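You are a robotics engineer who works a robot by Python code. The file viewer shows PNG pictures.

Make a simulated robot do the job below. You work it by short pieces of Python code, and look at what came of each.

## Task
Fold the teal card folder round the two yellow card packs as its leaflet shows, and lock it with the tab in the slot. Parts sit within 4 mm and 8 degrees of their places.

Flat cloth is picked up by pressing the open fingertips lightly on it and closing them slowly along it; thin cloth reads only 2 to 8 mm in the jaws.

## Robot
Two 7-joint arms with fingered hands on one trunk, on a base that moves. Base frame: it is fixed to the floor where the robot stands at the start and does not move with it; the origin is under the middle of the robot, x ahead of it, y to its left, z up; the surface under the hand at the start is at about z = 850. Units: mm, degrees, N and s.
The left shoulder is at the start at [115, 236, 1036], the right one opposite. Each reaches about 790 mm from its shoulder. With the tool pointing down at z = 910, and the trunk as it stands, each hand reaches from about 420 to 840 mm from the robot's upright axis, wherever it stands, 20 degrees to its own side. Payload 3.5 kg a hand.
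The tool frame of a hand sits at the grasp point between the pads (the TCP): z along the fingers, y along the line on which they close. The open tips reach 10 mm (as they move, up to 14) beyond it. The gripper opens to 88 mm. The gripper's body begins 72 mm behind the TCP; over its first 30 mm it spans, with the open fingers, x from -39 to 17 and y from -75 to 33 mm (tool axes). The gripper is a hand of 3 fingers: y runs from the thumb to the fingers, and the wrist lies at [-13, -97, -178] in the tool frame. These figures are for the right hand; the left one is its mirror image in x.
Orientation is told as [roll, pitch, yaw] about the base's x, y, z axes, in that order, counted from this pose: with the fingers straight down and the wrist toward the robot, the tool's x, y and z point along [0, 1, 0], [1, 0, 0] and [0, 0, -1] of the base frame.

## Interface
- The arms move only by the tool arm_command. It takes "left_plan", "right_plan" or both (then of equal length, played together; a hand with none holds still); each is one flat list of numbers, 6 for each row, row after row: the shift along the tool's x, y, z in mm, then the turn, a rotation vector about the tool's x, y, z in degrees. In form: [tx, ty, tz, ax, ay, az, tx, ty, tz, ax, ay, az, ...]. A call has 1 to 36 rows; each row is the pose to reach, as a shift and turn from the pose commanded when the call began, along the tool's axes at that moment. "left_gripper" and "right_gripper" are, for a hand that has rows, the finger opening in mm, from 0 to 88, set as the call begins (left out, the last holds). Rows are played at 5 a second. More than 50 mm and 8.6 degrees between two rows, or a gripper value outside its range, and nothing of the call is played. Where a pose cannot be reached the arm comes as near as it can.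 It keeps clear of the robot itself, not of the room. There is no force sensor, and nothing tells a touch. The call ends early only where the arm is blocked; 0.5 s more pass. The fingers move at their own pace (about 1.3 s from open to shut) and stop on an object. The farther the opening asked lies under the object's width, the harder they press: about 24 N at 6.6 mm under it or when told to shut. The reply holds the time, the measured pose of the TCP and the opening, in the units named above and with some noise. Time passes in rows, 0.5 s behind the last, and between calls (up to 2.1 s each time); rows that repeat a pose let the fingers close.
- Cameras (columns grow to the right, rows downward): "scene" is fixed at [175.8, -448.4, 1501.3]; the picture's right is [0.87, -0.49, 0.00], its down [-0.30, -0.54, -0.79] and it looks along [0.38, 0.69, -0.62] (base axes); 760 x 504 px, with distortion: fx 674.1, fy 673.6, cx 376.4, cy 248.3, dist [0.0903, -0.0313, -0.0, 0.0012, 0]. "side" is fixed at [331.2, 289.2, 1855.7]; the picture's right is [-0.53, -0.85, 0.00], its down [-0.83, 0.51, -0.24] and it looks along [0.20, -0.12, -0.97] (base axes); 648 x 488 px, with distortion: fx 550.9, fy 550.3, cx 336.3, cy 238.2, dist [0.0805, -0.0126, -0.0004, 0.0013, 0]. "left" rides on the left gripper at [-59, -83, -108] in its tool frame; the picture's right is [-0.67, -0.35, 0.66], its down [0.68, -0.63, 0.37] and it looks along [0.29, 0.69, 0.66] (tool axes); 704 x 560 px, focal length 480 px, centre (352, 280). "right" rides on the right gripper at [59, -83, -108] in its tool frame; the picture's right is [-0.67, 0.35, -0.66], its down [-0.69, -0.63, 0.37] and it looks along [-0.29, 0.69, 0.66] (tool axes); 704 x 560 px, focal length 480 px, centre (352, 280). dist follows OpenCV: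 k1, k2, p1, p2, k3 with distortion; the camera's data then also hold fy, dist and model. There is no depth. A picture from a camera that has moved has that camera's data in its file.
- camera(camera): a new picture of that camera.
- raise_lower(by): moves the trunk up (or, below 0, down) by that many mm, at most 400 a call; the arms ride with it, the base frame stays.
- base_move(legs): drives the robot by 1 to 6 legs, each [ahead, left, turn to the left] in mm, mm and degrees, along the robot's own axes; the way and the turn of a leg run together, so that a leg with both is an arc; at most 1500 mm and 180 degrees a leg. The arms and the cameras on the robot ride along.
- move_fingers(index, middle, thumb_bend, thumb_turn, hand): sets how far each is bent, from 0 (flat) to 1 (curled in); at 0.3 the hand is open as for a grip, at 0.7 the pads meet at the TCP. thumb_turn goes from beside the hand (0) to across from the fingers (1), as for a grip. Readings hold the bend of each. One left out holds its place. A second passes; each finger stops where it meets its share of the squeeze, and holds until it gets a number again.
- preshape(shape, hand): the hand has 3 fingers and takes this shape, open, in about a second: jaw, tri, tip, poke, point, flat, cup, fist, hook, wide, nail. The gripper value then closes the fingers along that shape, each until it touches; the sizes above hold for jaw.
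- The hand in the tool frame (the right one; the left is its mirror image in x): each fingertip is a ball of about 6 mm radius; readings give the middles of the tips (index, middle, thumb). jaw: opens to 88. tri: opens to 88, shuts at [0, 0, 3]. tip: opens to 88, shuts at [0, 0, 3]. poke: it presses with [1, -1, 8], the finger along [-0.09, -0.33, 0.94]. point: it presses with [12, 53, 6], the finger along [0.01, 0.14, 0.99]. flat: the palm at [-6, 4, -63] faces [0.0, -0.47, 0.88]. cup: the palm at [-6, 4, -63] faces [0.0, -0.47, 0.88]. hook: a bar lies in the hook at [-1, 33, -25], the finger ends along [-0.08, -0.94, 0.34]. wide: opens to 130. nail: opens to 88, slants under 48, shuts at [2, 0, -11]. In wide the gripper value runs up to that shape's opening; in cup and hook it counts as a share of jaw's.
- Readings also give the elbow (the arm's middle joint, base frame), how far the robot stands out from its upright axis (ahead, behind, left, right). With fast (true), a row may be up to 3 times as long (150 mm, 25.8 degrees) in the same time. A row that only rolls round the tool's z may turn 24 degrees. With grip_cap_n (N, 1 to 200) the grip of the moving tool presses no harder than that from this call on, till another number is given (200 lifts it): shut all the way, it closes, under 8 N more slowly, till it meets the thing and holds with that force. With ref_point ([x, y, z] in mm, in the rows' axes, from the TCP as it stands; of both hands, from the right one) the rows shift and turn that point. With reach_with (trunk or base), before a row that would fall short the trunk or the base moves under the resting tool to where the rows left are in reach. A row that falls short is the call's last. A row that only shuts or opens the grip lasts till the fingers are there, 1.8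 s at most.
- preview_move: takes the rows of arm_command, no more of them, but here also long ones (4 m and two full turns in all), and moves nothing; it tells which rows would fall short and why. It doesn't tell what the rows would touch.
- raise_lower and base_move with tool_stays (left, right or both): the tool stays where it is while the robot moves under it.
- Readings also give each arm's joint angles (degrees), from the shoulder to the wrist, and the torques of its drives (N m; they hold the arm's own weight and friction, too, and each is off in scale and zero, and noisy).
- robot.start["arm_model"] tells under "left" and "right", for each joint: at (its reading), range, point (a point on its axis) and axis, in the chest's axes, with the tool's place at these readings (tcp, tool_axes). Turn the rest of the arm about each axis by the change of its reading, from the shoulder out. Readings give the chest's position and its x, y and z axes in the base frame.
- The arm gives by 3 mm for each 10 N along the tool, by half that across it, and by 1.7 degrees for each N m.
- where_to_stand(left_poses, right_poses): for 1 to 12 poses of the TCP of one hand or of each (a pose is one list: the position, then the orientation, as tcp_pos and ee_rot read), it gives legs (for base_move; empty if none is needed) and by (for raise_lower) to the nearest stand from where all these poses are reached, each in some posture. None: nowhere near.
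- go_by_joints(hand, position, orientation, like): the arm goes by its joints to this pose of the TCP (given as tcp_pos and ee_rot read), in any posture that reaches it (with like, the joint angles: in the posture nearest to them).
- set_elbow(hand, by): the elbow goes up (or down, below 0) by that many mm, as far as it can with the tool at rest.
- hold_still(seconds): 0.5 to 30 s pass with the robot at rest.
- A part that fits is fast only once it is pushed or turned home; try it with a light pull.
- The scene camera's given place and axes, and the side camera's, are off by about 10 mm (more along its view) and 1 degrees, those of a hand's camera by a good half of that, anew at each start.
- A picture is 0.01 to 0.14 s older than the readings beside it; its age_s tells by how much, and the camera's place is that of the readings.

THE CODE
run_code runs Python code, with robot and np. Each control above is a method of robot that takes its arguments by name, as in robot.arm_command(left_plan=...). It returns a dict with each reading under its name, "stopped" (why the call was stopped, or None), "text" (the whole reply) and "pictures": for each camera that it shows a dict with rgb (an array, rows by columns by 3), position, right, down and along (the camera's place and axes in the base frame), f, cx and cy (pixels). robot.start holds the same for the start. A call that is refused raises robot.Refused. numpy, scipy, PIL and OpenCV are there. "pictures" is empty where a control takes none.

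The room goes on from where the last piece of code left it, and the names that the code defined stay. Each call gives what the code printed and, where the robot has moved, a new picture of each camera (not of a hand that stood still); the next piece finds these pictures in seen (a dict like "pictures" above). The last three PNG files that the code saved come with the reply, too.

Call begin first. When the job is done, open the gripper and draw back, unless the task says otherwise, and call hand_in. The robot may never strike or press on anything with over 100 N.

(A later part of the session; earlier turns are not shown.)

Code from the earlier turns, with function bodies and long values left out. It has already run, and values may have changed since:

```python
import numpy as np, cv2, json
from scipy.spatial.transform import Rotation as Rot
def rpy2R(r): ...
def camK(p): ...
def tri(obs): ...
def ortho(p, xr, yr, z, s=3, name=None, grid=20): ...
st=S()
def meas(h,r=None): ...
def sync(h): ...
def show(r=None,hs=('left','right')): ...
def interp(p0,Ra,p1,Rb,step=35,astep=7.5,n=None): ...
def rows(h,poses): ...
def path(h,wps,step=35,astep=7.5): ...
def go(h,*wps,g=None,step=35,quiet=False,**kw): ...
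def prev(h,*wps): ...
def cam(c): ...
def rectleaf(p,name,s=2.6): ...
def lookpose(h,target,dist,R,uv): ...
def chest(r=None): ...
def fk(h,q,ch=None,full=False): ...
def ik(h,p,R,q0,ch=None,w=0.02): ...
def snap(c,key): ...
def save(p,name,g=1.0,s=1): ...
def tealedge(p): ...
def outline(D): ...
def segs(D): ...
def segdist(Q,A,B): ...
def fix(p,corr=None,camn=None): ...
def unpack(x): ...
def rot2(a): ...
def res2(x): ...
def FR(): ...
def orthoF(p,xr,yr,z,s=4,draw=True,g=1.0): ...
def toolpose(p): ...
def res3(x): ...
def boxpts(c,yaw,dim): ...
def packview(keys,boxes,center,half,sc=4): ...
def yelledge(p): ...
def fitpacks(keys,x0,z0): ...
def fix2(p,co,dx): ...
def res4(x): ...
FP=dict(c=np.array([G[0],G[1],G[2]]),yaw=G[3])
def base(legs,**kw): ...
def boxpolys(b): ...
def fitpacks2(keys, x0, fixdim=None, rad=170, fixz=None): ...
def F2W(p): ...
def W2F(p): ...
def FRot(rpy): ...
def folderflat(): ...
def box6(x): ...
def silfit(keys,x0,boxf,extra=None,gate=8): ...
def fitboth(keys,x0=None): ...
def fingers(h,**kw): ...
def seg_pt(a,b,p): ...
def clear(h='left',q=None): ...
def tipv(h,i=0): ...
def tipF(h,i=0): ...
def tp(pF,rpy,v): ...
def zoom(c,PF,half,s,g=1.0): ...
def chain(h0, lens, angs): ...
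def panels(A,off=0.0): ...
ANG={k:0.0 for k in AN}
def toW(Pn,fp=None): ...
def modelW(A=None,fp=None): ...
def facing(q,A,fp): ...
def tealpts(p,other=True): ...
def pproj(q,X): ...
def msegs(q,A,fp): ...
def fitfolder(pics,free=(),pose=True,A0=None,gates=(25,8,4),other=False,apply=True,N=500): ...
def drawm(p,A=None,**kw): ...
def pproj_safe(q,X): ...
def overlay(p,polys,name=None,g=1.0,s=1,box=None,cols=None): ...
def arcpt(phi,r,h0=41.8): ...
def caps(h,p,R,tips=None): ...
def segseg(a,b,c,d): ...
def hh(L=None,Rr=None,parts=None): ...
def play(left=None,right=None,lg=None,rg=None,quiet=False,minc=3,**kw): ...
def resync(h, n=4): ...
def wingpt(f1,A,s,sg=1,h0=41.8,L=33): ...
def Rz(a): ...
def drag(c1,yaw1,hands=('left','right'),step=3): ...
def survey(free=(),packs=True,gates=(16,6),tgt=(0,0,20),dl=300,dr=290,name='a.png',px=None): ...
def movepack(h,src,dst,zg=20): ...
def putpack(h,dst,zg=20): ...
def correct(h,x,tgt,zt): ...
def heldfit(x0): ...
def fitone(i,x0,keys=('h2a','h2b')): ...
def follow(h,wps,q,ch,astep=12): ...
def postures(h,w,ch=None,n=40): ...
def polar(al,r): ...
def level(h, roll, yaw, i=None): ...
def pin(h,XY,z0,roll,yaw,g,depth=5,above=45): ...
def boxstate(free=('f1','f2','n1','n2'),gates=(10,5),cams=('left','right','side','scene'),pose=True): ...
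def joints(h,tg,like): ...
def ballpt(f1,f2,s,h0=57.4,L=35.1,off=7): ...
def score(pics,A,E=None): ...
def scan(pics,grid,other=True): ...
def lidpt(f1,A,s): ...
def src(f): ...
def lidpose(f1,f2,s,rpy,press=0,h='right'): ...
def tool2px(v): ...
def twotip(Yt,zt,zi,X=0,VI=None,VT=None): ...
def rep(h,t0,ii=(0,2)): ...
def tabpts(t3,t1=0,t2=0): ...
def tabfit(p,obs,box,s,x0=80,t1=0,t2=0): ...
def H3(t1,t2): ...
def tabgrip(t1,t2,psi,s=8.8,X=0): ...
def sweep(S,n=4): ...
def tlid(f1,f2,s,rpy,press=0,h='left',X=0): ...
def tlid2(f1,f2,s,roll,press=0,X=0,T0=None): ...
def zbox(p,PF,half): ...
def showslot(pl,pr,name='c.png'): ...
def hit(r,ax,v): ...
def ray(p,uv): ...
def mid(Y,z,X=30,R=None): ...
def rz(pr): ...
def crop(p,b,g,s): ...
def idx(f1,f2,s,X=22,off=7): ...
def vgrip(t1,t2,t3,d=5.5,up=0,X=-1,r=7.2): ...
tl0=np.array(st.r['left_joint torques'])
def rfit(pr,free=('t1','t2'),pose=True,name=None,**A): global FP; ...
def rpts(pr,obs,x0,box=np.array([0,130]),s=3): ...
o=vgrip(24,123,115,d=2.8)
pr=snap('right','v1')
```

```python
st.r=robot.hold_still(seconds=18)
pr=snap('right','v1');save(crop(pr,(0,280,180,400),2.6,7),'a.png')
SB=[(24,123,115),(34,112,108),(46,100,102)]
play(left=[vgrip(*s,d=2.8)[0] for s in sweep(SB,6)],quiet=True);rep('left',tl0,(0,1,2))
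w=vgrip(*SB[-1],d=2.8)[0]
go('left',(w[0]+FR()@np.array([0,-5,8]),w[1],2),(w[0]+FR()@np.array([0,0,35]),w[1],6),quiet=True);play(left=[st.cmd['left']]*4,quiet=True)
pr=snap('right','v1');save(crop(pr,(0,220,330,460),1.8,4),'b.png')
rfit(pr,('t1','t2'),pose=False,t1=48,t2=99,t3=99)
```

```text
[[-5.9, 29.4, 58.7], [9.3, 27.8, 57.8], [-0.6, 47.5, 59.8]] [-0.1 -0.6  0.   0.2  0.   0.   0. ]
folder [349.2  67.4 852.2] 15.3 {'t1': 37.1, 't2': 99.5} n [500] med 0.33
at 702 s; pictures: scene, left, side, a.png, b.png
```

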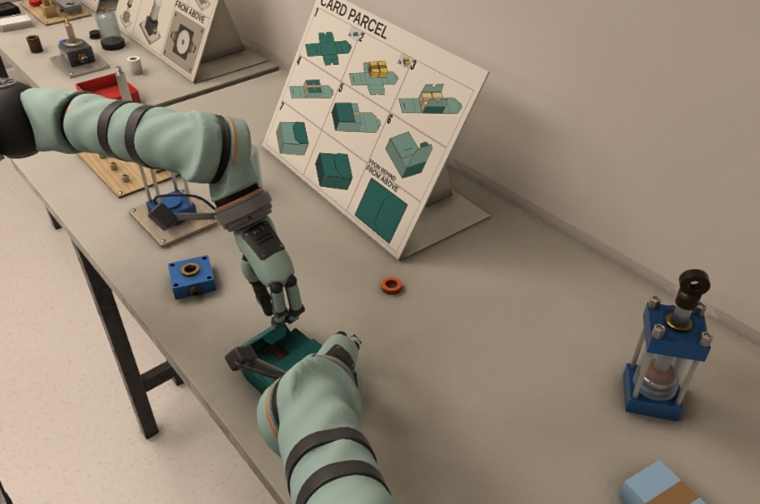

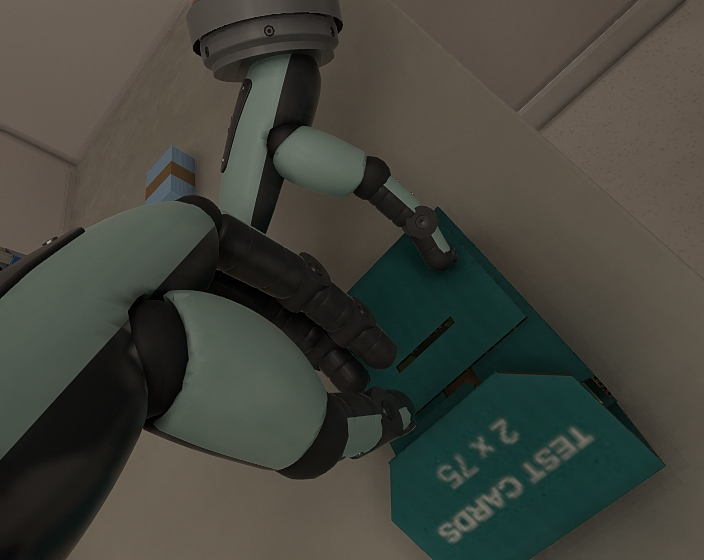

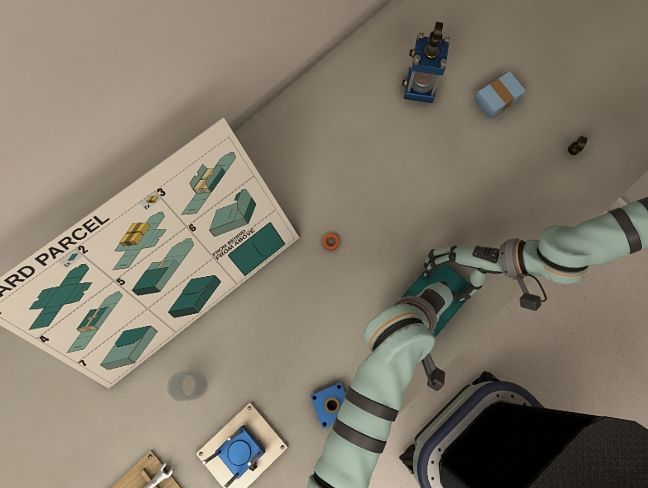

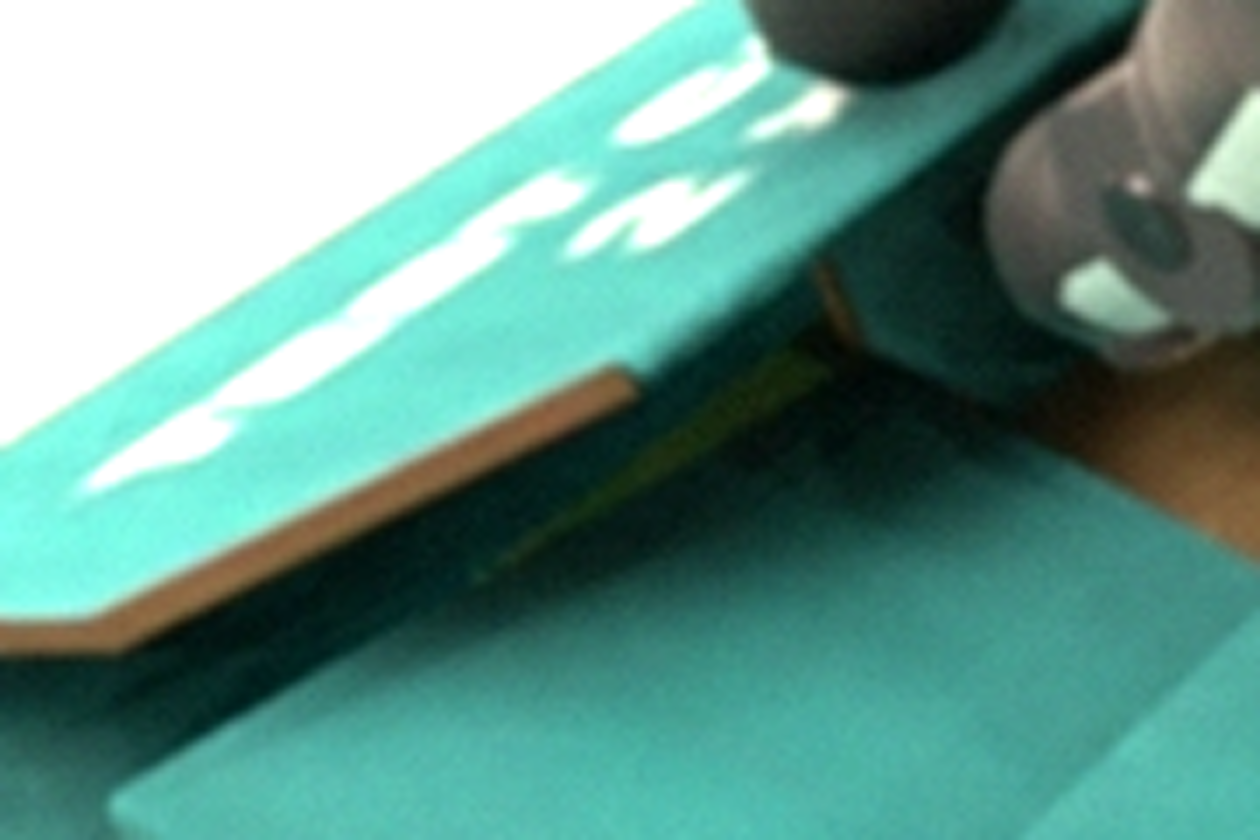

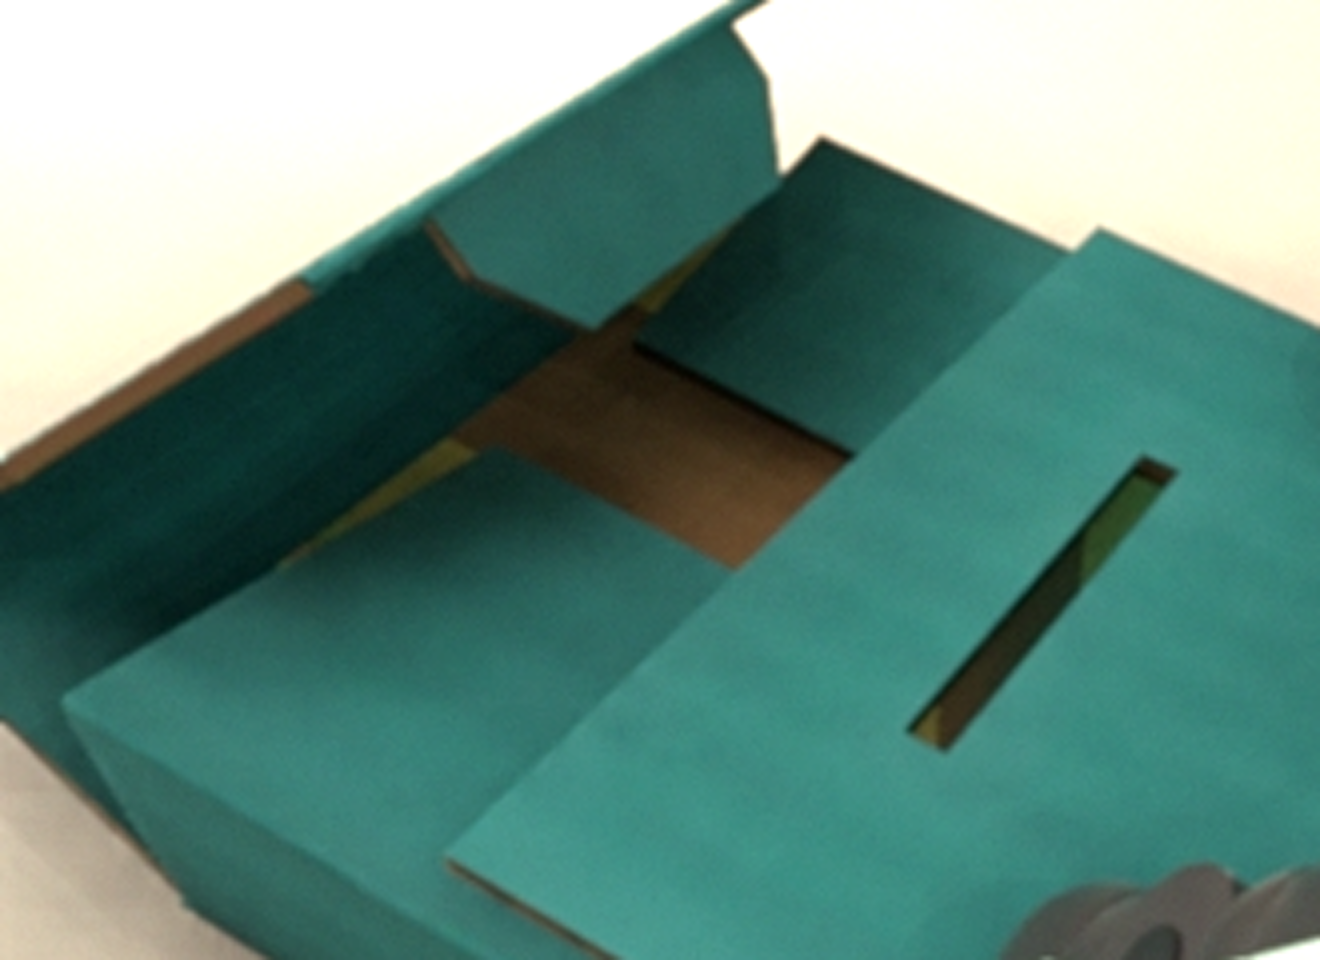

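```python
x=rpts(pr,dict(so=(303,280),si=(313,293),tm=(475,275),tt=(595,330)),[37,99.5,99],np.array([0,220]),4)
ANG.update(t1=x[0],t2=x[1],t3=x[2])
play(left=[st.cmd['left']]*7,lg=60,quiet=True);print(st.r['left_fingertips'])
pl=snap('left','v2l');fitfolder([pl],('t1','t2'),pose=True,gates=(10,6,4),other=True,apply=False)
```

```text
[36.3 98.8 92.6] [-1.3 -1.3  1.   1.2  1.2  2.2 -0.9 -2.2] [47.7 62.3]
[[-4.6, 35.3, 3.0], [9.1, 36.7, 3.4], [0.5, -36.4, 3.1]]
folder [348.7  71.9 852.2] 15.7 {'t1': 37.1, 't2': 93.9} n [500] med 0.14
at 705 s; pictures: scene, left, side
```

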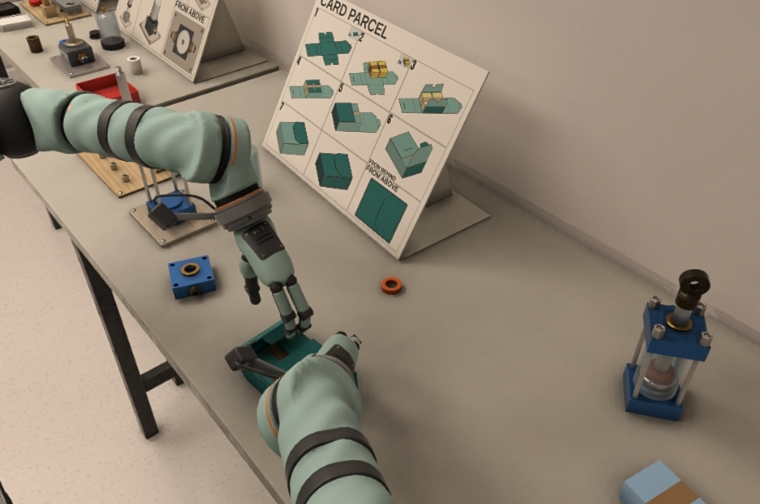

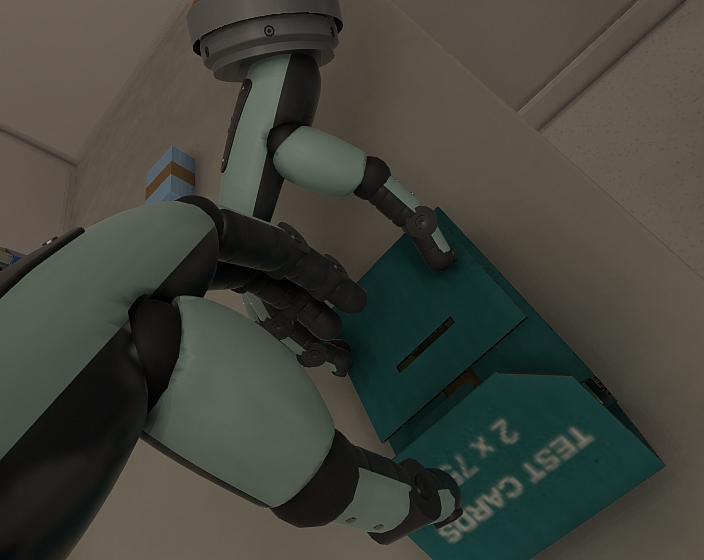

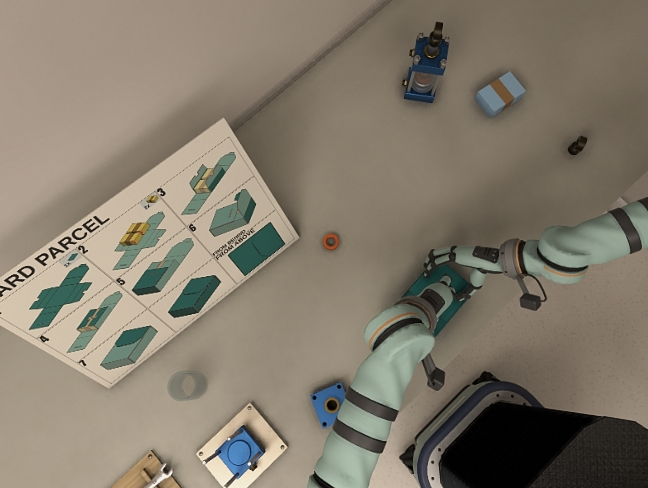

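```python
FP['c']=np.array([349.1,69.3,852.2]);FP['yaw']=15.6
W=[(F2W([0,70,115]),FRot([0,0,-85])),(F2W([0,110,110]),FRot([-10,0,-45])),(F2W([0,125,80]),FRot([-30,0,0]))]
go('left',*W,g=48,quiet=True);play(left=[st.cmd['left']]*2,quiet=True)
TL0=[list(t) for t in st.r['left_fingertips']];print(TL0,st.r['left_joint angles'])
def wallpose(t1,s,roll,off=7.2,X=0):
    A=np.radians(t1);n=np.array([0,np.sin(A),-np.cos(A)]);d=np.array([0,np.cos(A),np.sin(A)]);best=None
    for a in np.arange(-12,12,0.1):
        R=Rot.from_rotvec(np.radians(a)*d).as_matrix()@rpy2R([roll,0,0]);T=[R@np.array(t) for t in TL0]
        e=abs(min(T[0]@n,T[1]@n)-T[2]@n)
        if best is None or e<best[0]: best=(e,R,T)
    _,R,T=best;b=np.array([X,57.4,-1])+s*d+off*n;m=(T[0]+T[2])/2
    return (F2W(b-m),FR()@R)
W=[wallpose(37,46,-35,16),wallpose(37,35,-35,9),wallpose(50,34,-35),wallpose(65,33,-33),wallpose(78,32,-30),wallpose(88,31,-28)]
q=np.array(st.r['left_joint angles'])
for o,w in zip(follow('left',W,q,chest()),W): print(o,clear('left',np.array(o[0],float)),hh(w,None),[W2F(w[0]+w[1]@np.array(t)).round(0).tolist() for t in TL0])
go('left',(F2W([0,118,40]),W[0][1],12),W[0]+(6,),quiet=True);play(left=[st.cmd['left']]*2,quiet=True);tl0=np.array(st.r['left_joint torques'])
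pl=snap('left','v2l');fitfolder([pl],('t1','t2','t3'),pose=True,gates=(10,6,4),other=True,apply=False);drawm(pl,name='a.png',s=1.5,g=2)
```

```text
[[-4.5, 28.8, 2.7], [9.1, 30.8, 4.0], [-0.2, -30.3, 3.0]] [70.6, 61.0, -64.1, 125.1, 60.6, -72.4, 124.8]
([62, 54, -66, 118, 49, -65, 126], np.float64(0.0)) 119 (104, 'idx', 'idx') [[30.0, 103.0, 14.0], [31.0, 114.0, 5.0], [-30.0, 104.0, 14.0]]
([63, 52, -66, 117, 49, -67, 127], np.float64(0.0)) 116 (92, 'idx', 'idx') [[30.0, 90.0, 13.0], [31.0, 101.0, 4.0], [-30.0, 91.0, 13.0]]
([64, 51, -66, 117, 50, -69, 129], np.float64(0.0)) 113 (85, 'idx', 'idx') [[30.0, 85.0, 20.0], [31.0, 95.0, 11.0], [-30.0, 85.0, 20.0]]
([66, 49, -66, 117, 51, -74, 131], np.float64(0.0)) 109 (77, 'idx', 'idx') [[30.0, 78.0, 26.0], [31.0, 89.0, 18.0], [-30.0, 78.0, 25.0]]
([68, 47, -67, 117, 53, -79, 132], np.float64(0.0)) 108 (70, 'idx', 'idx') [[30.0, 71.0, 30.0], [31.0, 83.0, 22.0], [-30.0, 71.0, 28.0]]
([70, 46, -68, 116, 54, -82, 133], np.float64(0.0)) 106 (64, 'idx', 'idx') [[30.0, 66.0, 31.0], [31.0, 77.0, 23.0], [-30.0, 66.0, 29.0]]
folder [350.   69.3 852.2] 15.7 {'t1': 34.6, 't2': 100.3, 't3': 18.1} n [500] med 0.23
at 711 s; pictures: scene, left, side, a.png
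```

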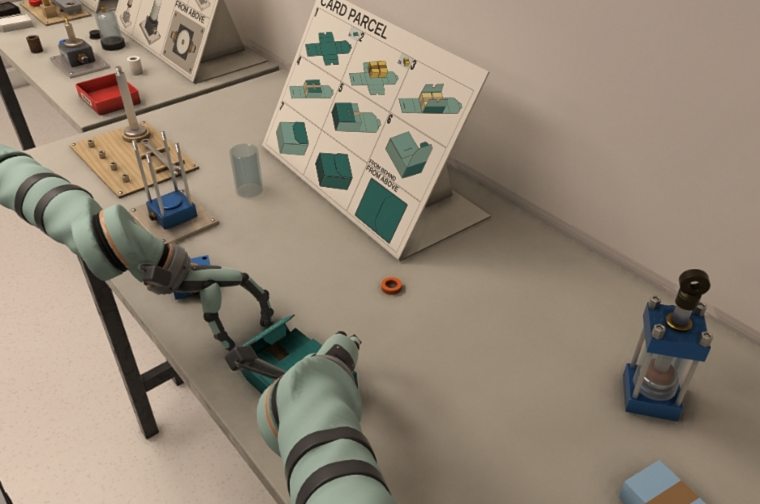

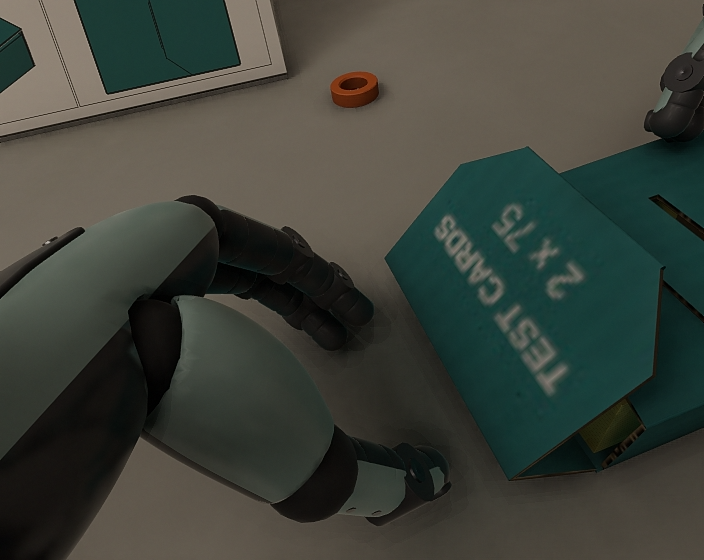

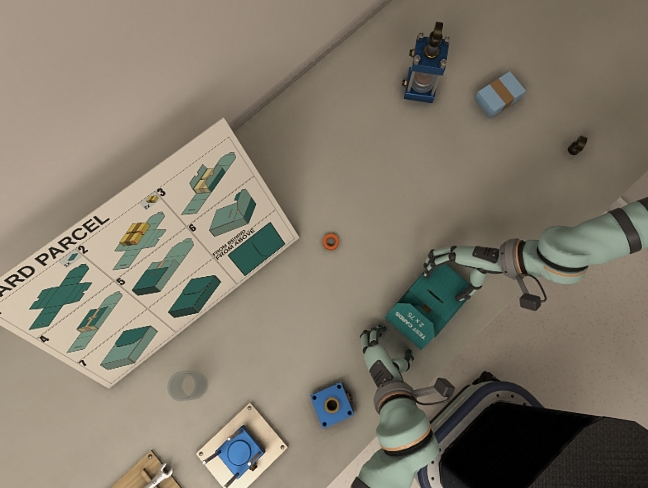

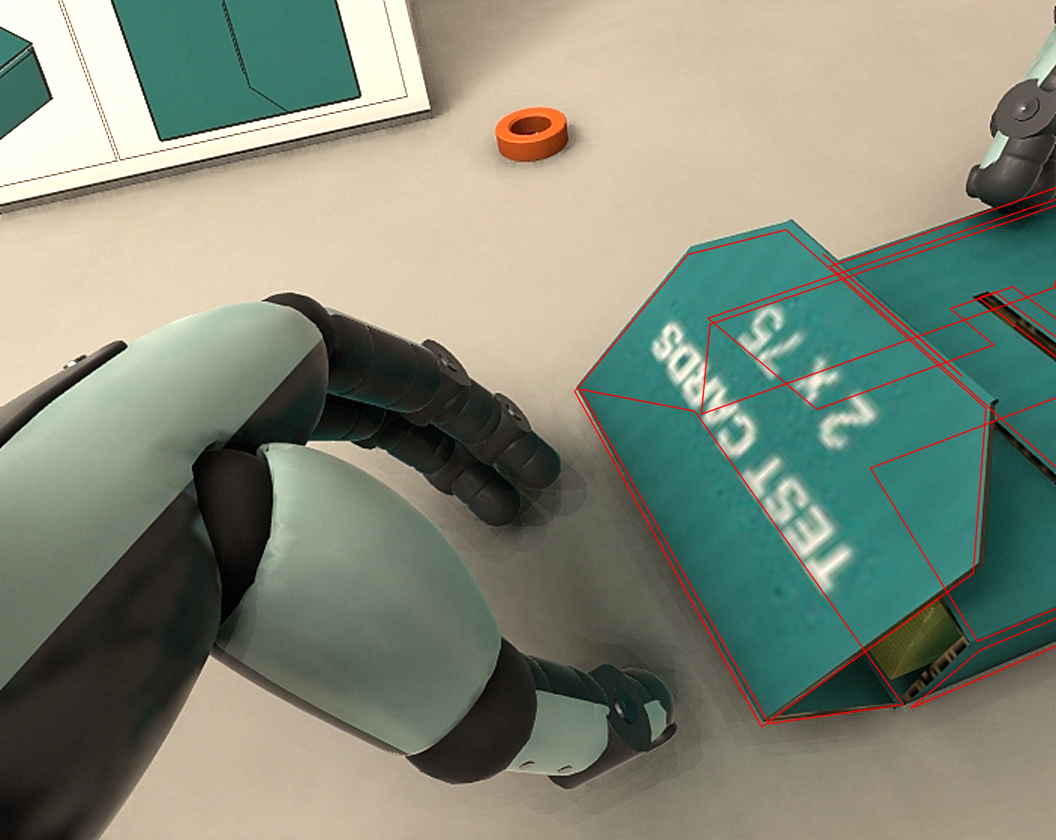

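```python
big=[]
go('left',wallpose(37,36,-35,8.5)+(3,),W[2]+(2.5,),W[3]+(2.5,),quiet=True);rep('left',tl0,(0,1,2))
pr=snap('right','v1');big.append(crop(pr,(0,220,330,460),1.5,3));rfit(pr,pose=False,t1=65,t2=99)
go('left',W[4]+(2,),quiet=True);rep('left',tl0,(0,1,2))
pr=snap('right','v1');big.append(crop(pr,(0,220,330,460),1.5,3));rfit(pr,pose=False,t1=78,t2=90)
save(np.vstack(big),'b.png')
```

```text
[[31.9, 76.4, 25.7], [31.9, 88.1, 17.7], [-28.6, 76.8, 25.1]] [ 0.8 -1.3  0.2  0.3 -0.1  0.1  0. ]
folder [349.2  67.4 852.2] 15.3 {'t1': 67.0, 't2': 95.4} n [500] med 0.45
[[29.8, 71.5, 28.7], [29.9, 83.5, 21.2], [-31.7, 72.0, 28.0]] [ 1.2 -1.6  0.3  0.4 -0.   0.2  0. ]
folder [349.2  67.4 852.2] 15.3 {'t1': 77.5, 't2': 91.7} n [500] med 0.42
at 716 s; pictures: scene, left, side, b.png
```

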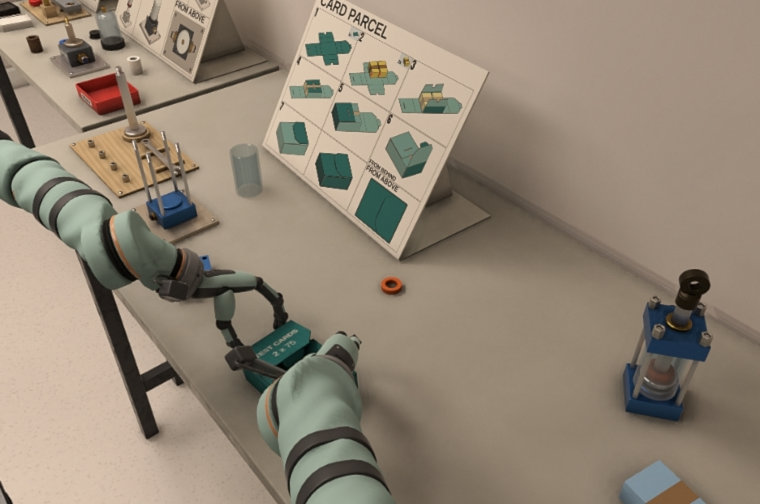

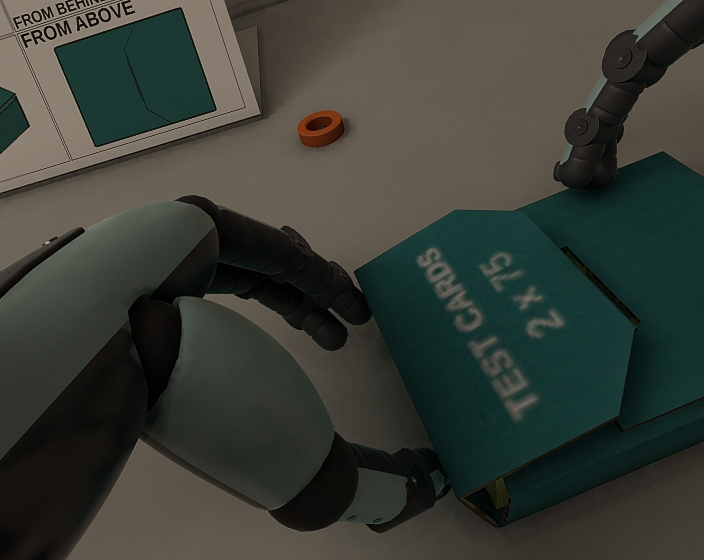

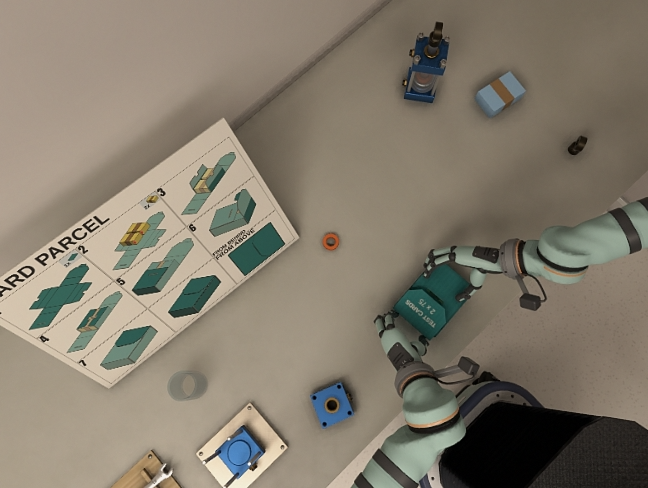

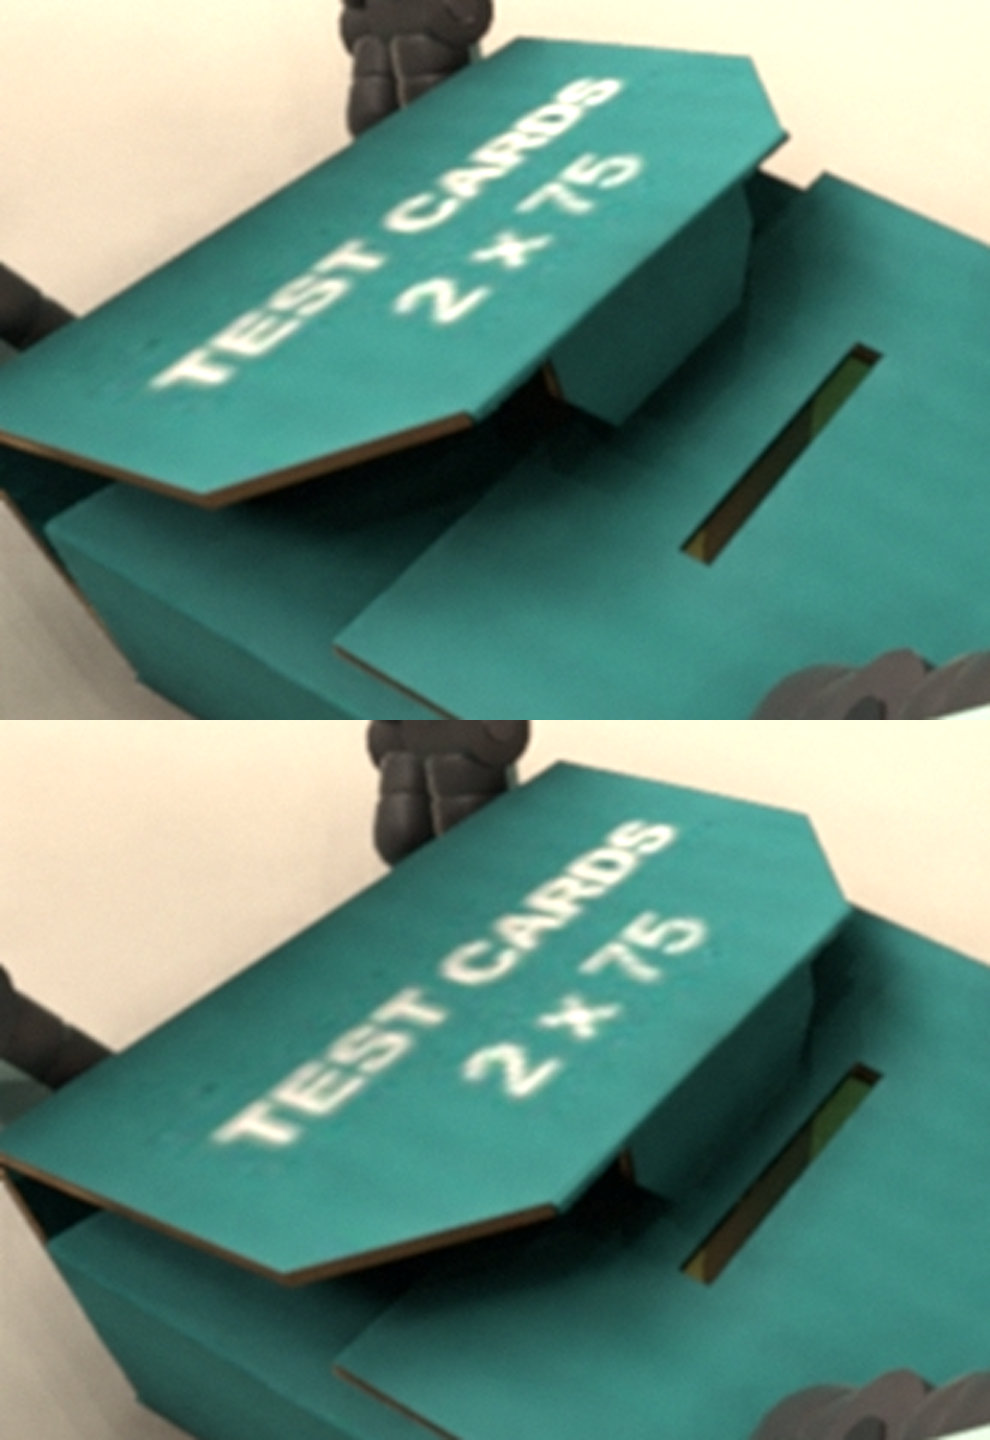

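```python
big=[]
go('left',wallpose(88,31,-28)+(1.5,),quiet=True);rep('left',tl0,(0,1,2))
pr=snap('right','v1');big.append(crop(pr,(0,220,330,460),1.5,3))
play(left=[st.cmd['left']]*3,quiet=True)
pr=snap('right','v1');big.append(crop(pr,(0,220,330,460),1.5,3));rfit(pr,pose=False,t1=88,t2=88)
save(np.vstack(big),'b.png')
```

```text
[[30.5, 65.9, 30.7], [30.6, 78.2, 23.7], [-30.2, 65.9, 28.3]] [ 1.3 -2.1 -0.1  0.3 -0.   0.2  0. ]
folder [349.2  67.4 852.2] 15.3 {'t1': 88.1, 't2': 87.3} n [500] med 0.41
at 718 s; pictures: scene, left, side, b.png
```

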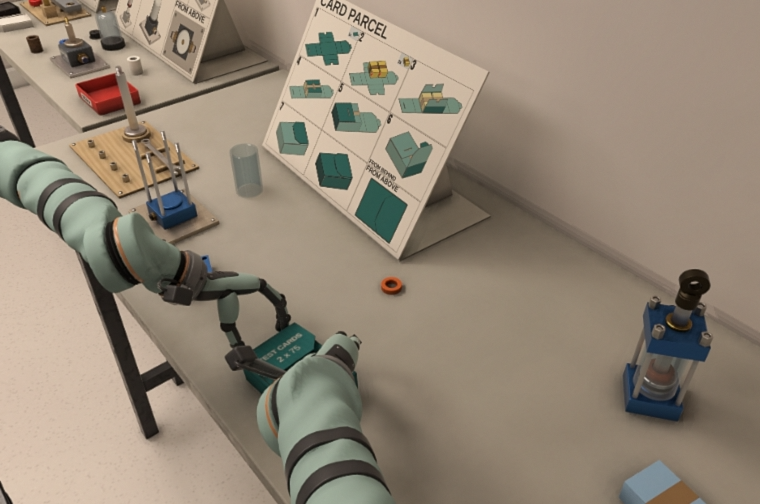

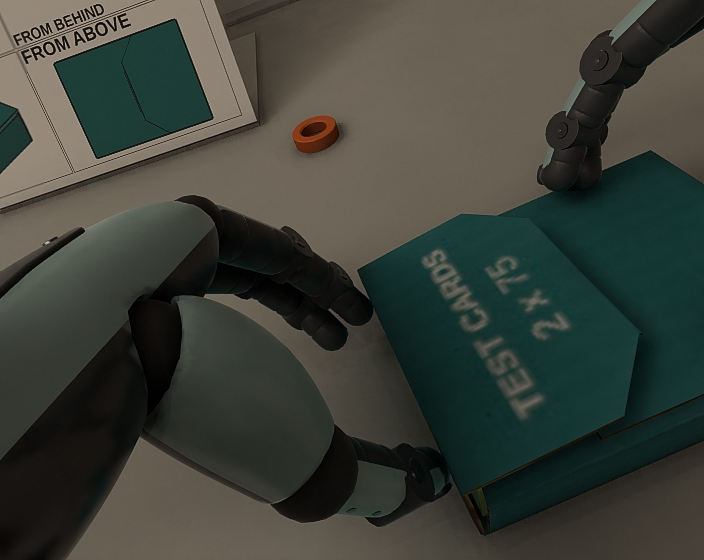

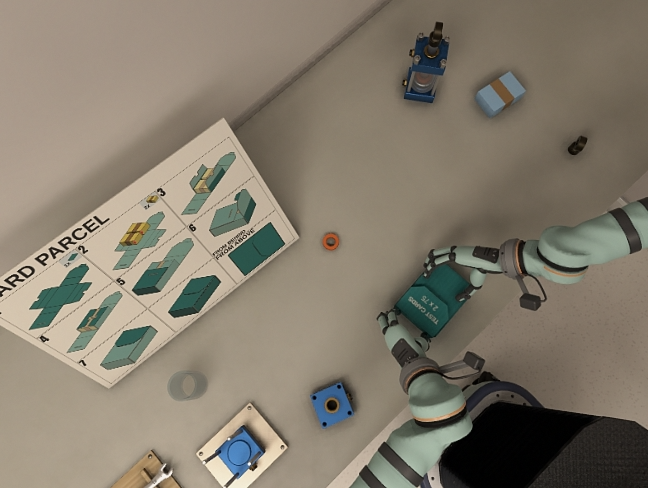

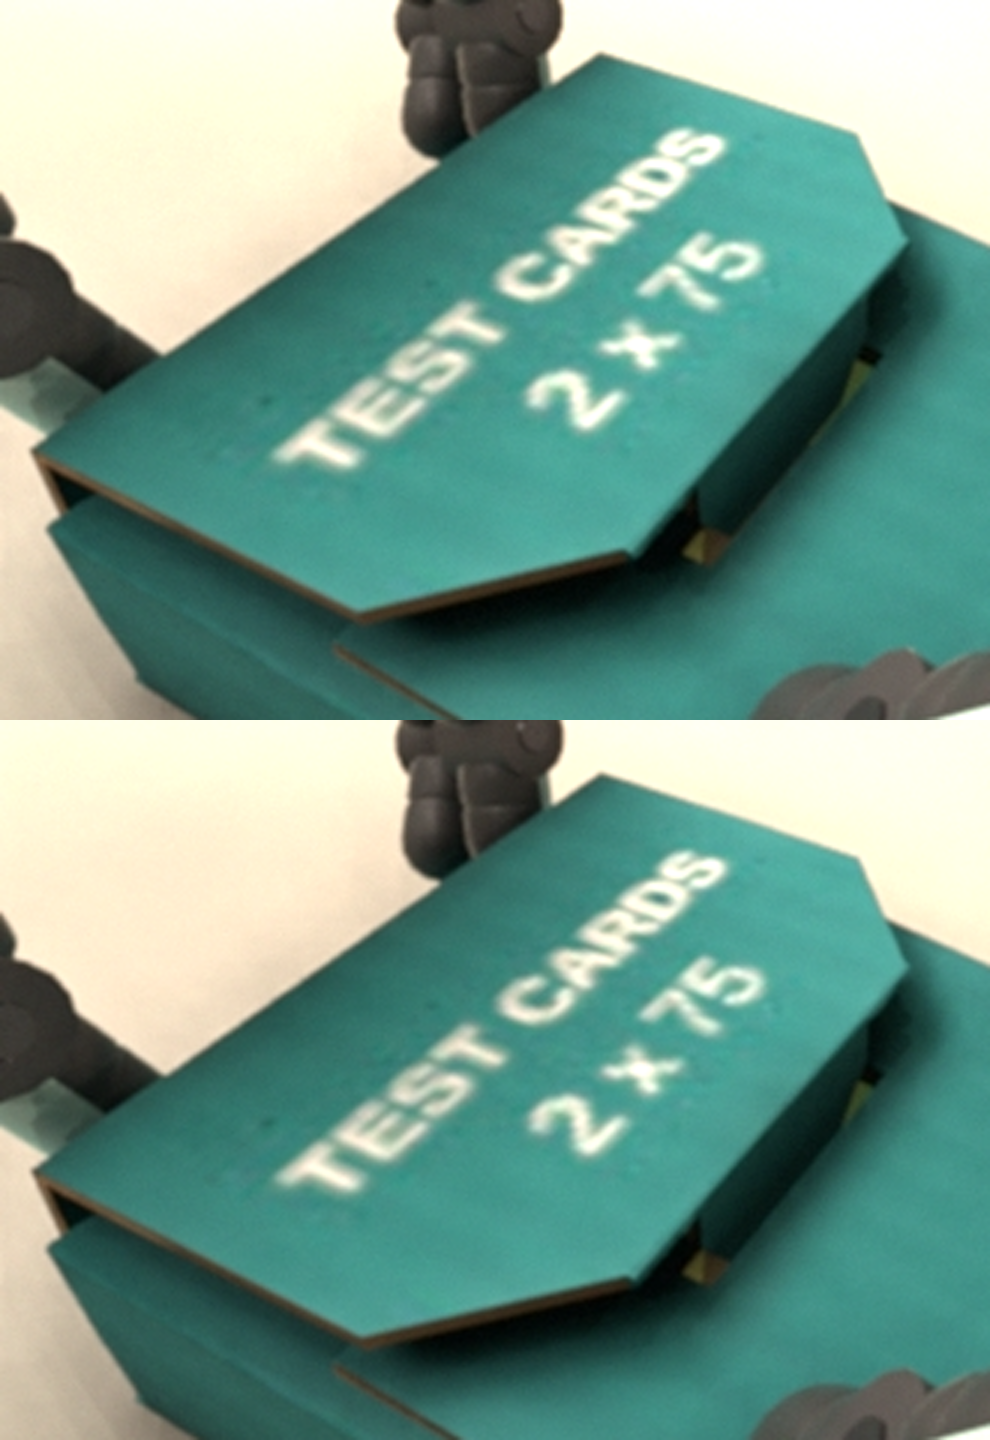

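```python
big=[]
go('left',wallpose(90.5,31,-28)+(1,),quiet=True);play(left=[st.cmd['left']]*3,quiet=True);rep('left',tl0,(0,1,2))
pr=snap('right','v1');big.append(crop(pr,(0,220,330,460),1.5,3));rfit(pr,pose=False,t1=90,t2=89)
save(np.vstack(big),'b.png')
```

```text
[[31.1, 65.7, 29.0], [31.5, 77.0, 22.8], [-28.8, 65.7, 27.9]] [ 0.9 -1.4  0.  -0.1 -0.1  0.1  0. ]
folder [349.2  67.4 852.2] 15.3 {'t1': 90.1, 't2': 87.3} n [500] med 0.5
at 720 s; pictures: scene, side, b.png
```

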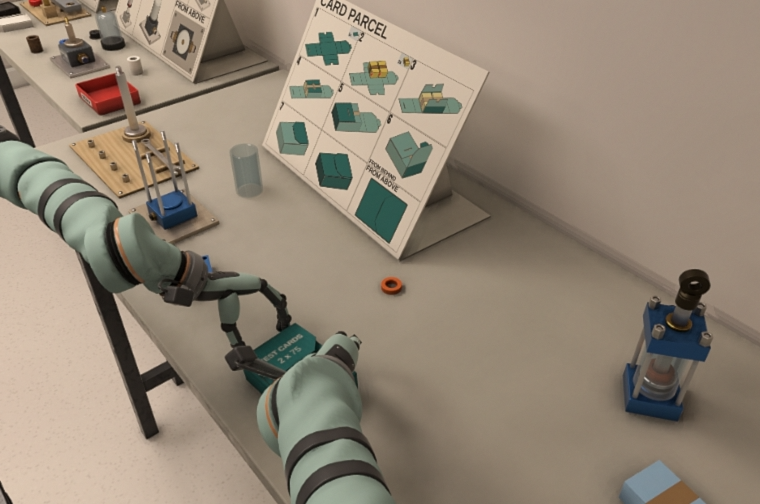

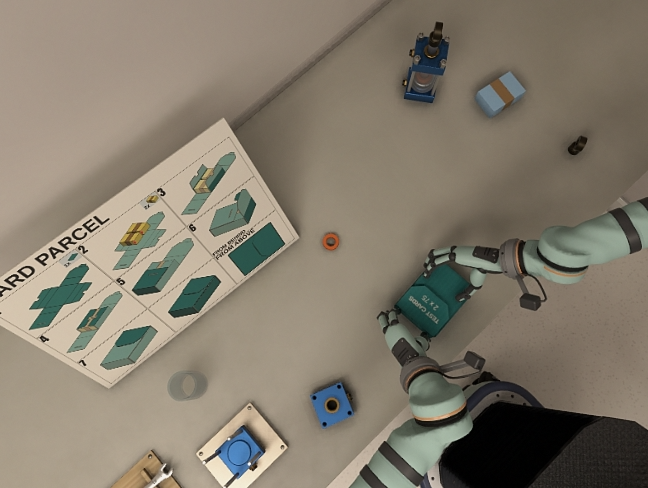

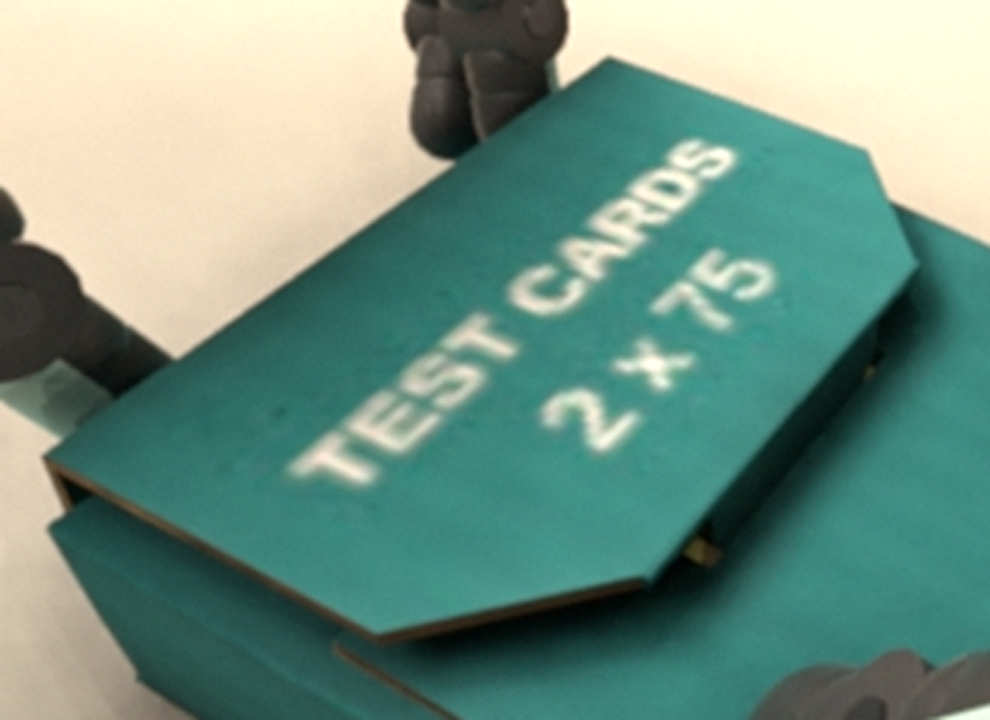

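```python
big=[]
go('left',wallpose(88,32,-28,12)+(1.5,),wallpose(88,34,-28,17)+(4,),quiet=True);play(left=[st.cmd['left']]*3,quiet=True)
pr=snap('right','v1');big.append(crop(pr,(0,220,330,460),1.5,3));rfit(pr,pose=False,t1=88,t2=88)
def lidtop(Y,z,roll=-23):
    best=None
    for a in np.arange(-12,12,0.1):
        R=Rot.from_euler('y',a,degrees=True).as_matrix()@rpy2R([roll,0,0]);T=[R@np.array(t) for t in TL0]
        e=abs(min(T[0][2],T[1][2])-T[2][2])
        if best is None or e<best[0]: best=(e,R,T)
    _,R,T=best;m=(T[1]+T[2])/2
    return (F2W(np.array([0,Y,z])-m),FR()@R)
W=[lidtop(76,58),lidtop(28,58),lidtop(28,47),lidtop(28,41.5)];print([hh(w,None) for w in W])
go('left',W[0]+(8,),W[1]+(10,),W[2]+(3,),quiet=True);tl0=np.array(st.r['left_joint torques'])
go('left',W[3]+(1.2,),quiet=True);rep('left',tl0,(0,1,2))
pr=snap('right','v1');big.append(crop(pr,(0,220,330,460),1.5,3));rfit(pr,pose=False,t1=89,t2=92)
save(np.vstack(big),'b.png')
```

```text
folder [349.2  67.4 852.2] 15.3 {'t1': 83.8, 't2': 91.1} n [500] med 0.22
[(67, 'idx', 'idx'), (22, 'idx', 'idx'), (18, 'idx', 'idx'), (18, 'idx', 'idx')]
[[30.6, 20.2, 49.8], [31.1, 32.3, 45.4], [-31.2, 23.0, 45.2]] [-2.   0.8 -2.3 -1.1  0.8 -0.3 -0.1]
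folder [349.2  67.4 852.2] 15.3 {'t1': 88.0, 't2': 96.5} n [500] med 0.55
at 727 s; pictures: scene, left, side, b.png
```

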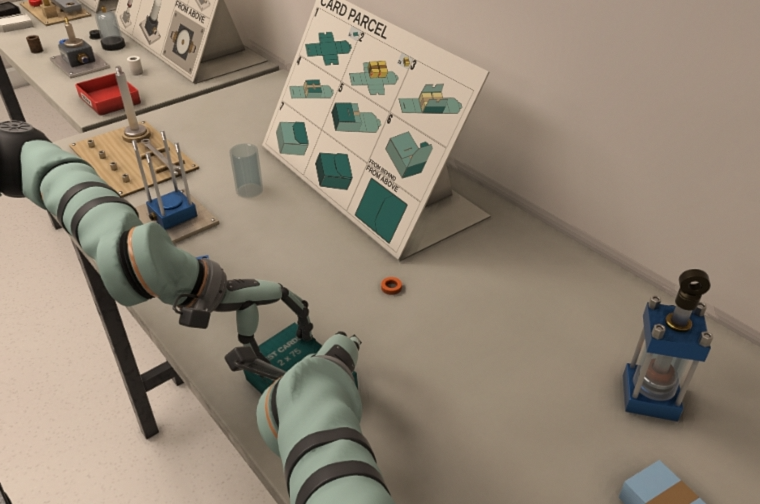

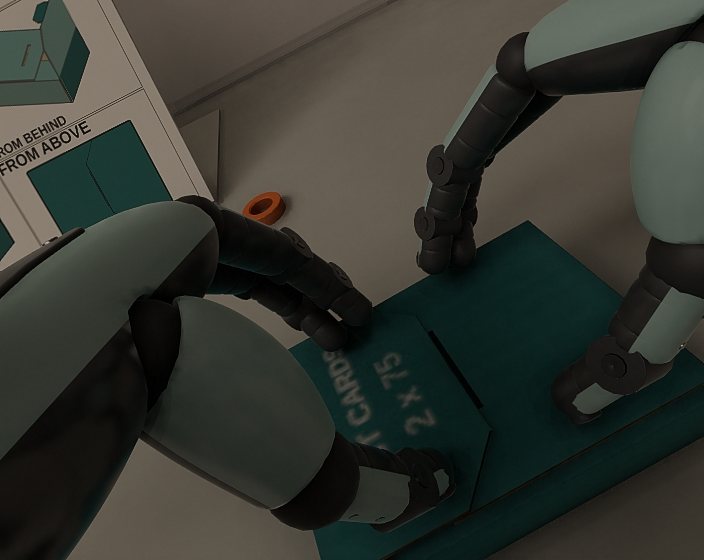

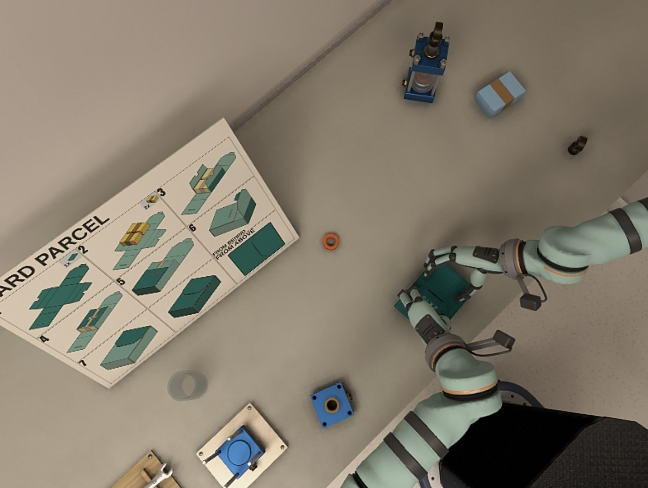

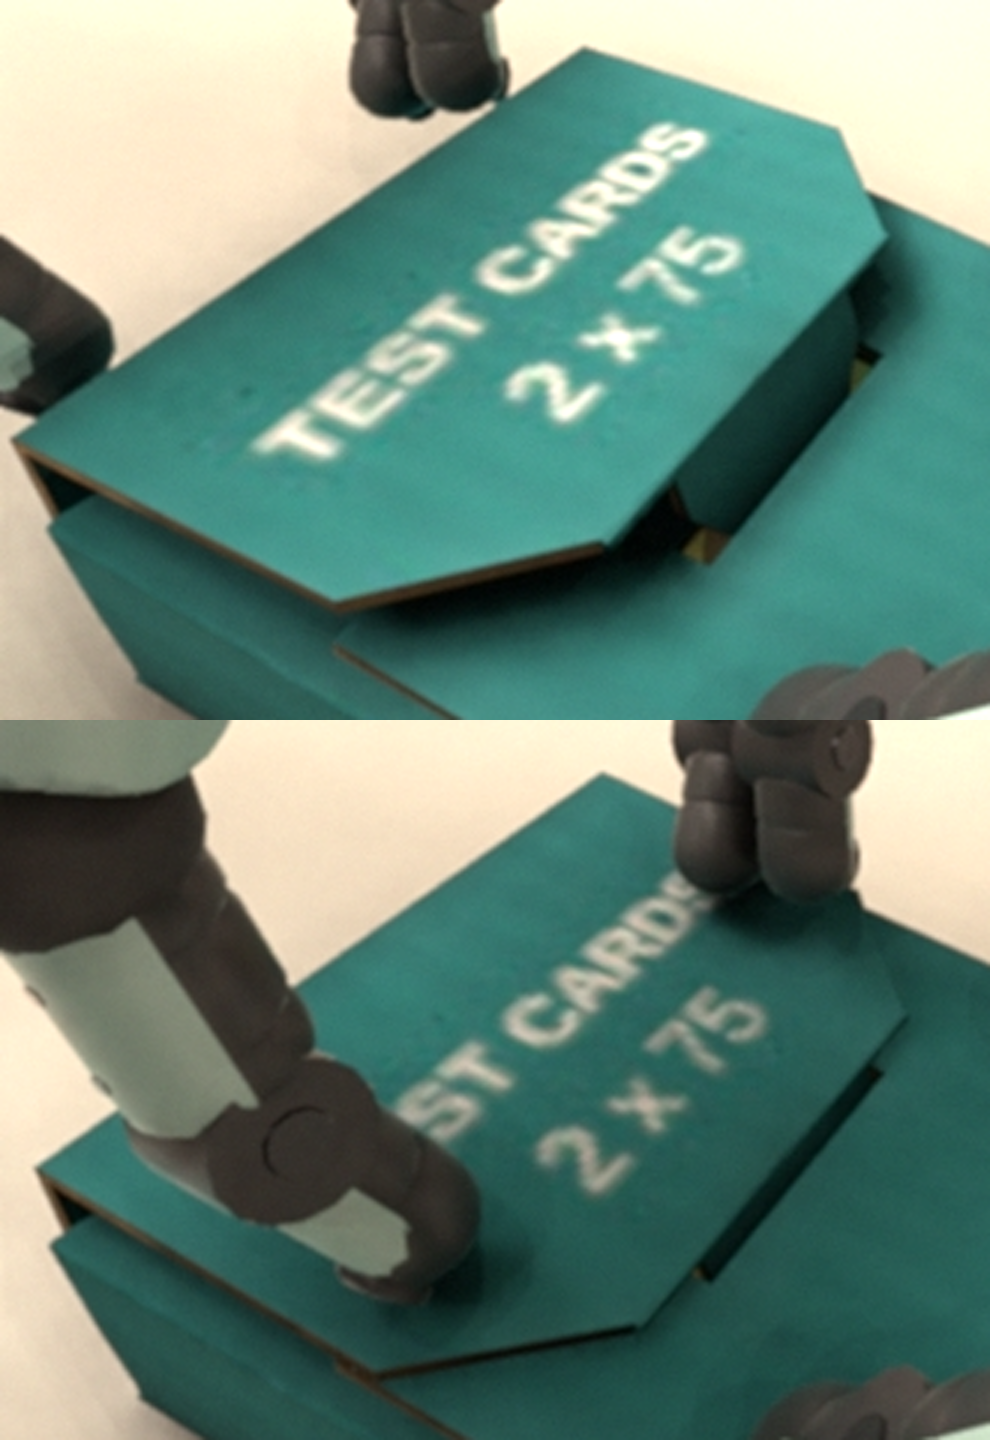

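```python
st.r=robot.hold_still(seconds=12)
big=[]
go('left',lidtop(28,47)+(1,),lidtop(28,52)+(1.5,),quiet=True);play(left=[st.cmd['left']]*8,quiet=True)
pr=snap('right','v1');big.append(crop(pr,(0,220,330,460),1.5,3));rfit(pr,pose=False,t1=88,t2=92)
go('left',lidtop(36,62)+(4,),quiet=True);st.r=robot.hold_still(seconds=8)
pr=snap('right','v1');big.append(crop(pr,(0,220,330,460),1.5,3));rfit(pr,pose=False,t1=88,t2=92)
save(np.vstack(big),'b.png');save(crop(pr,(190,310,330,450),3.5,7),'c.png')
```

```text
folder [349.2  67.4 852.2] 15.3 {'t1': 85.4, 't2': 96.1} n [500] med 0.32
folder [349.2  67.4 852.2] 15.3 {'t1': 85.6, 't2': 96.1} n [500] med 0.33
at 752 s; pictures: scene, left, side, b.png, c.png
```

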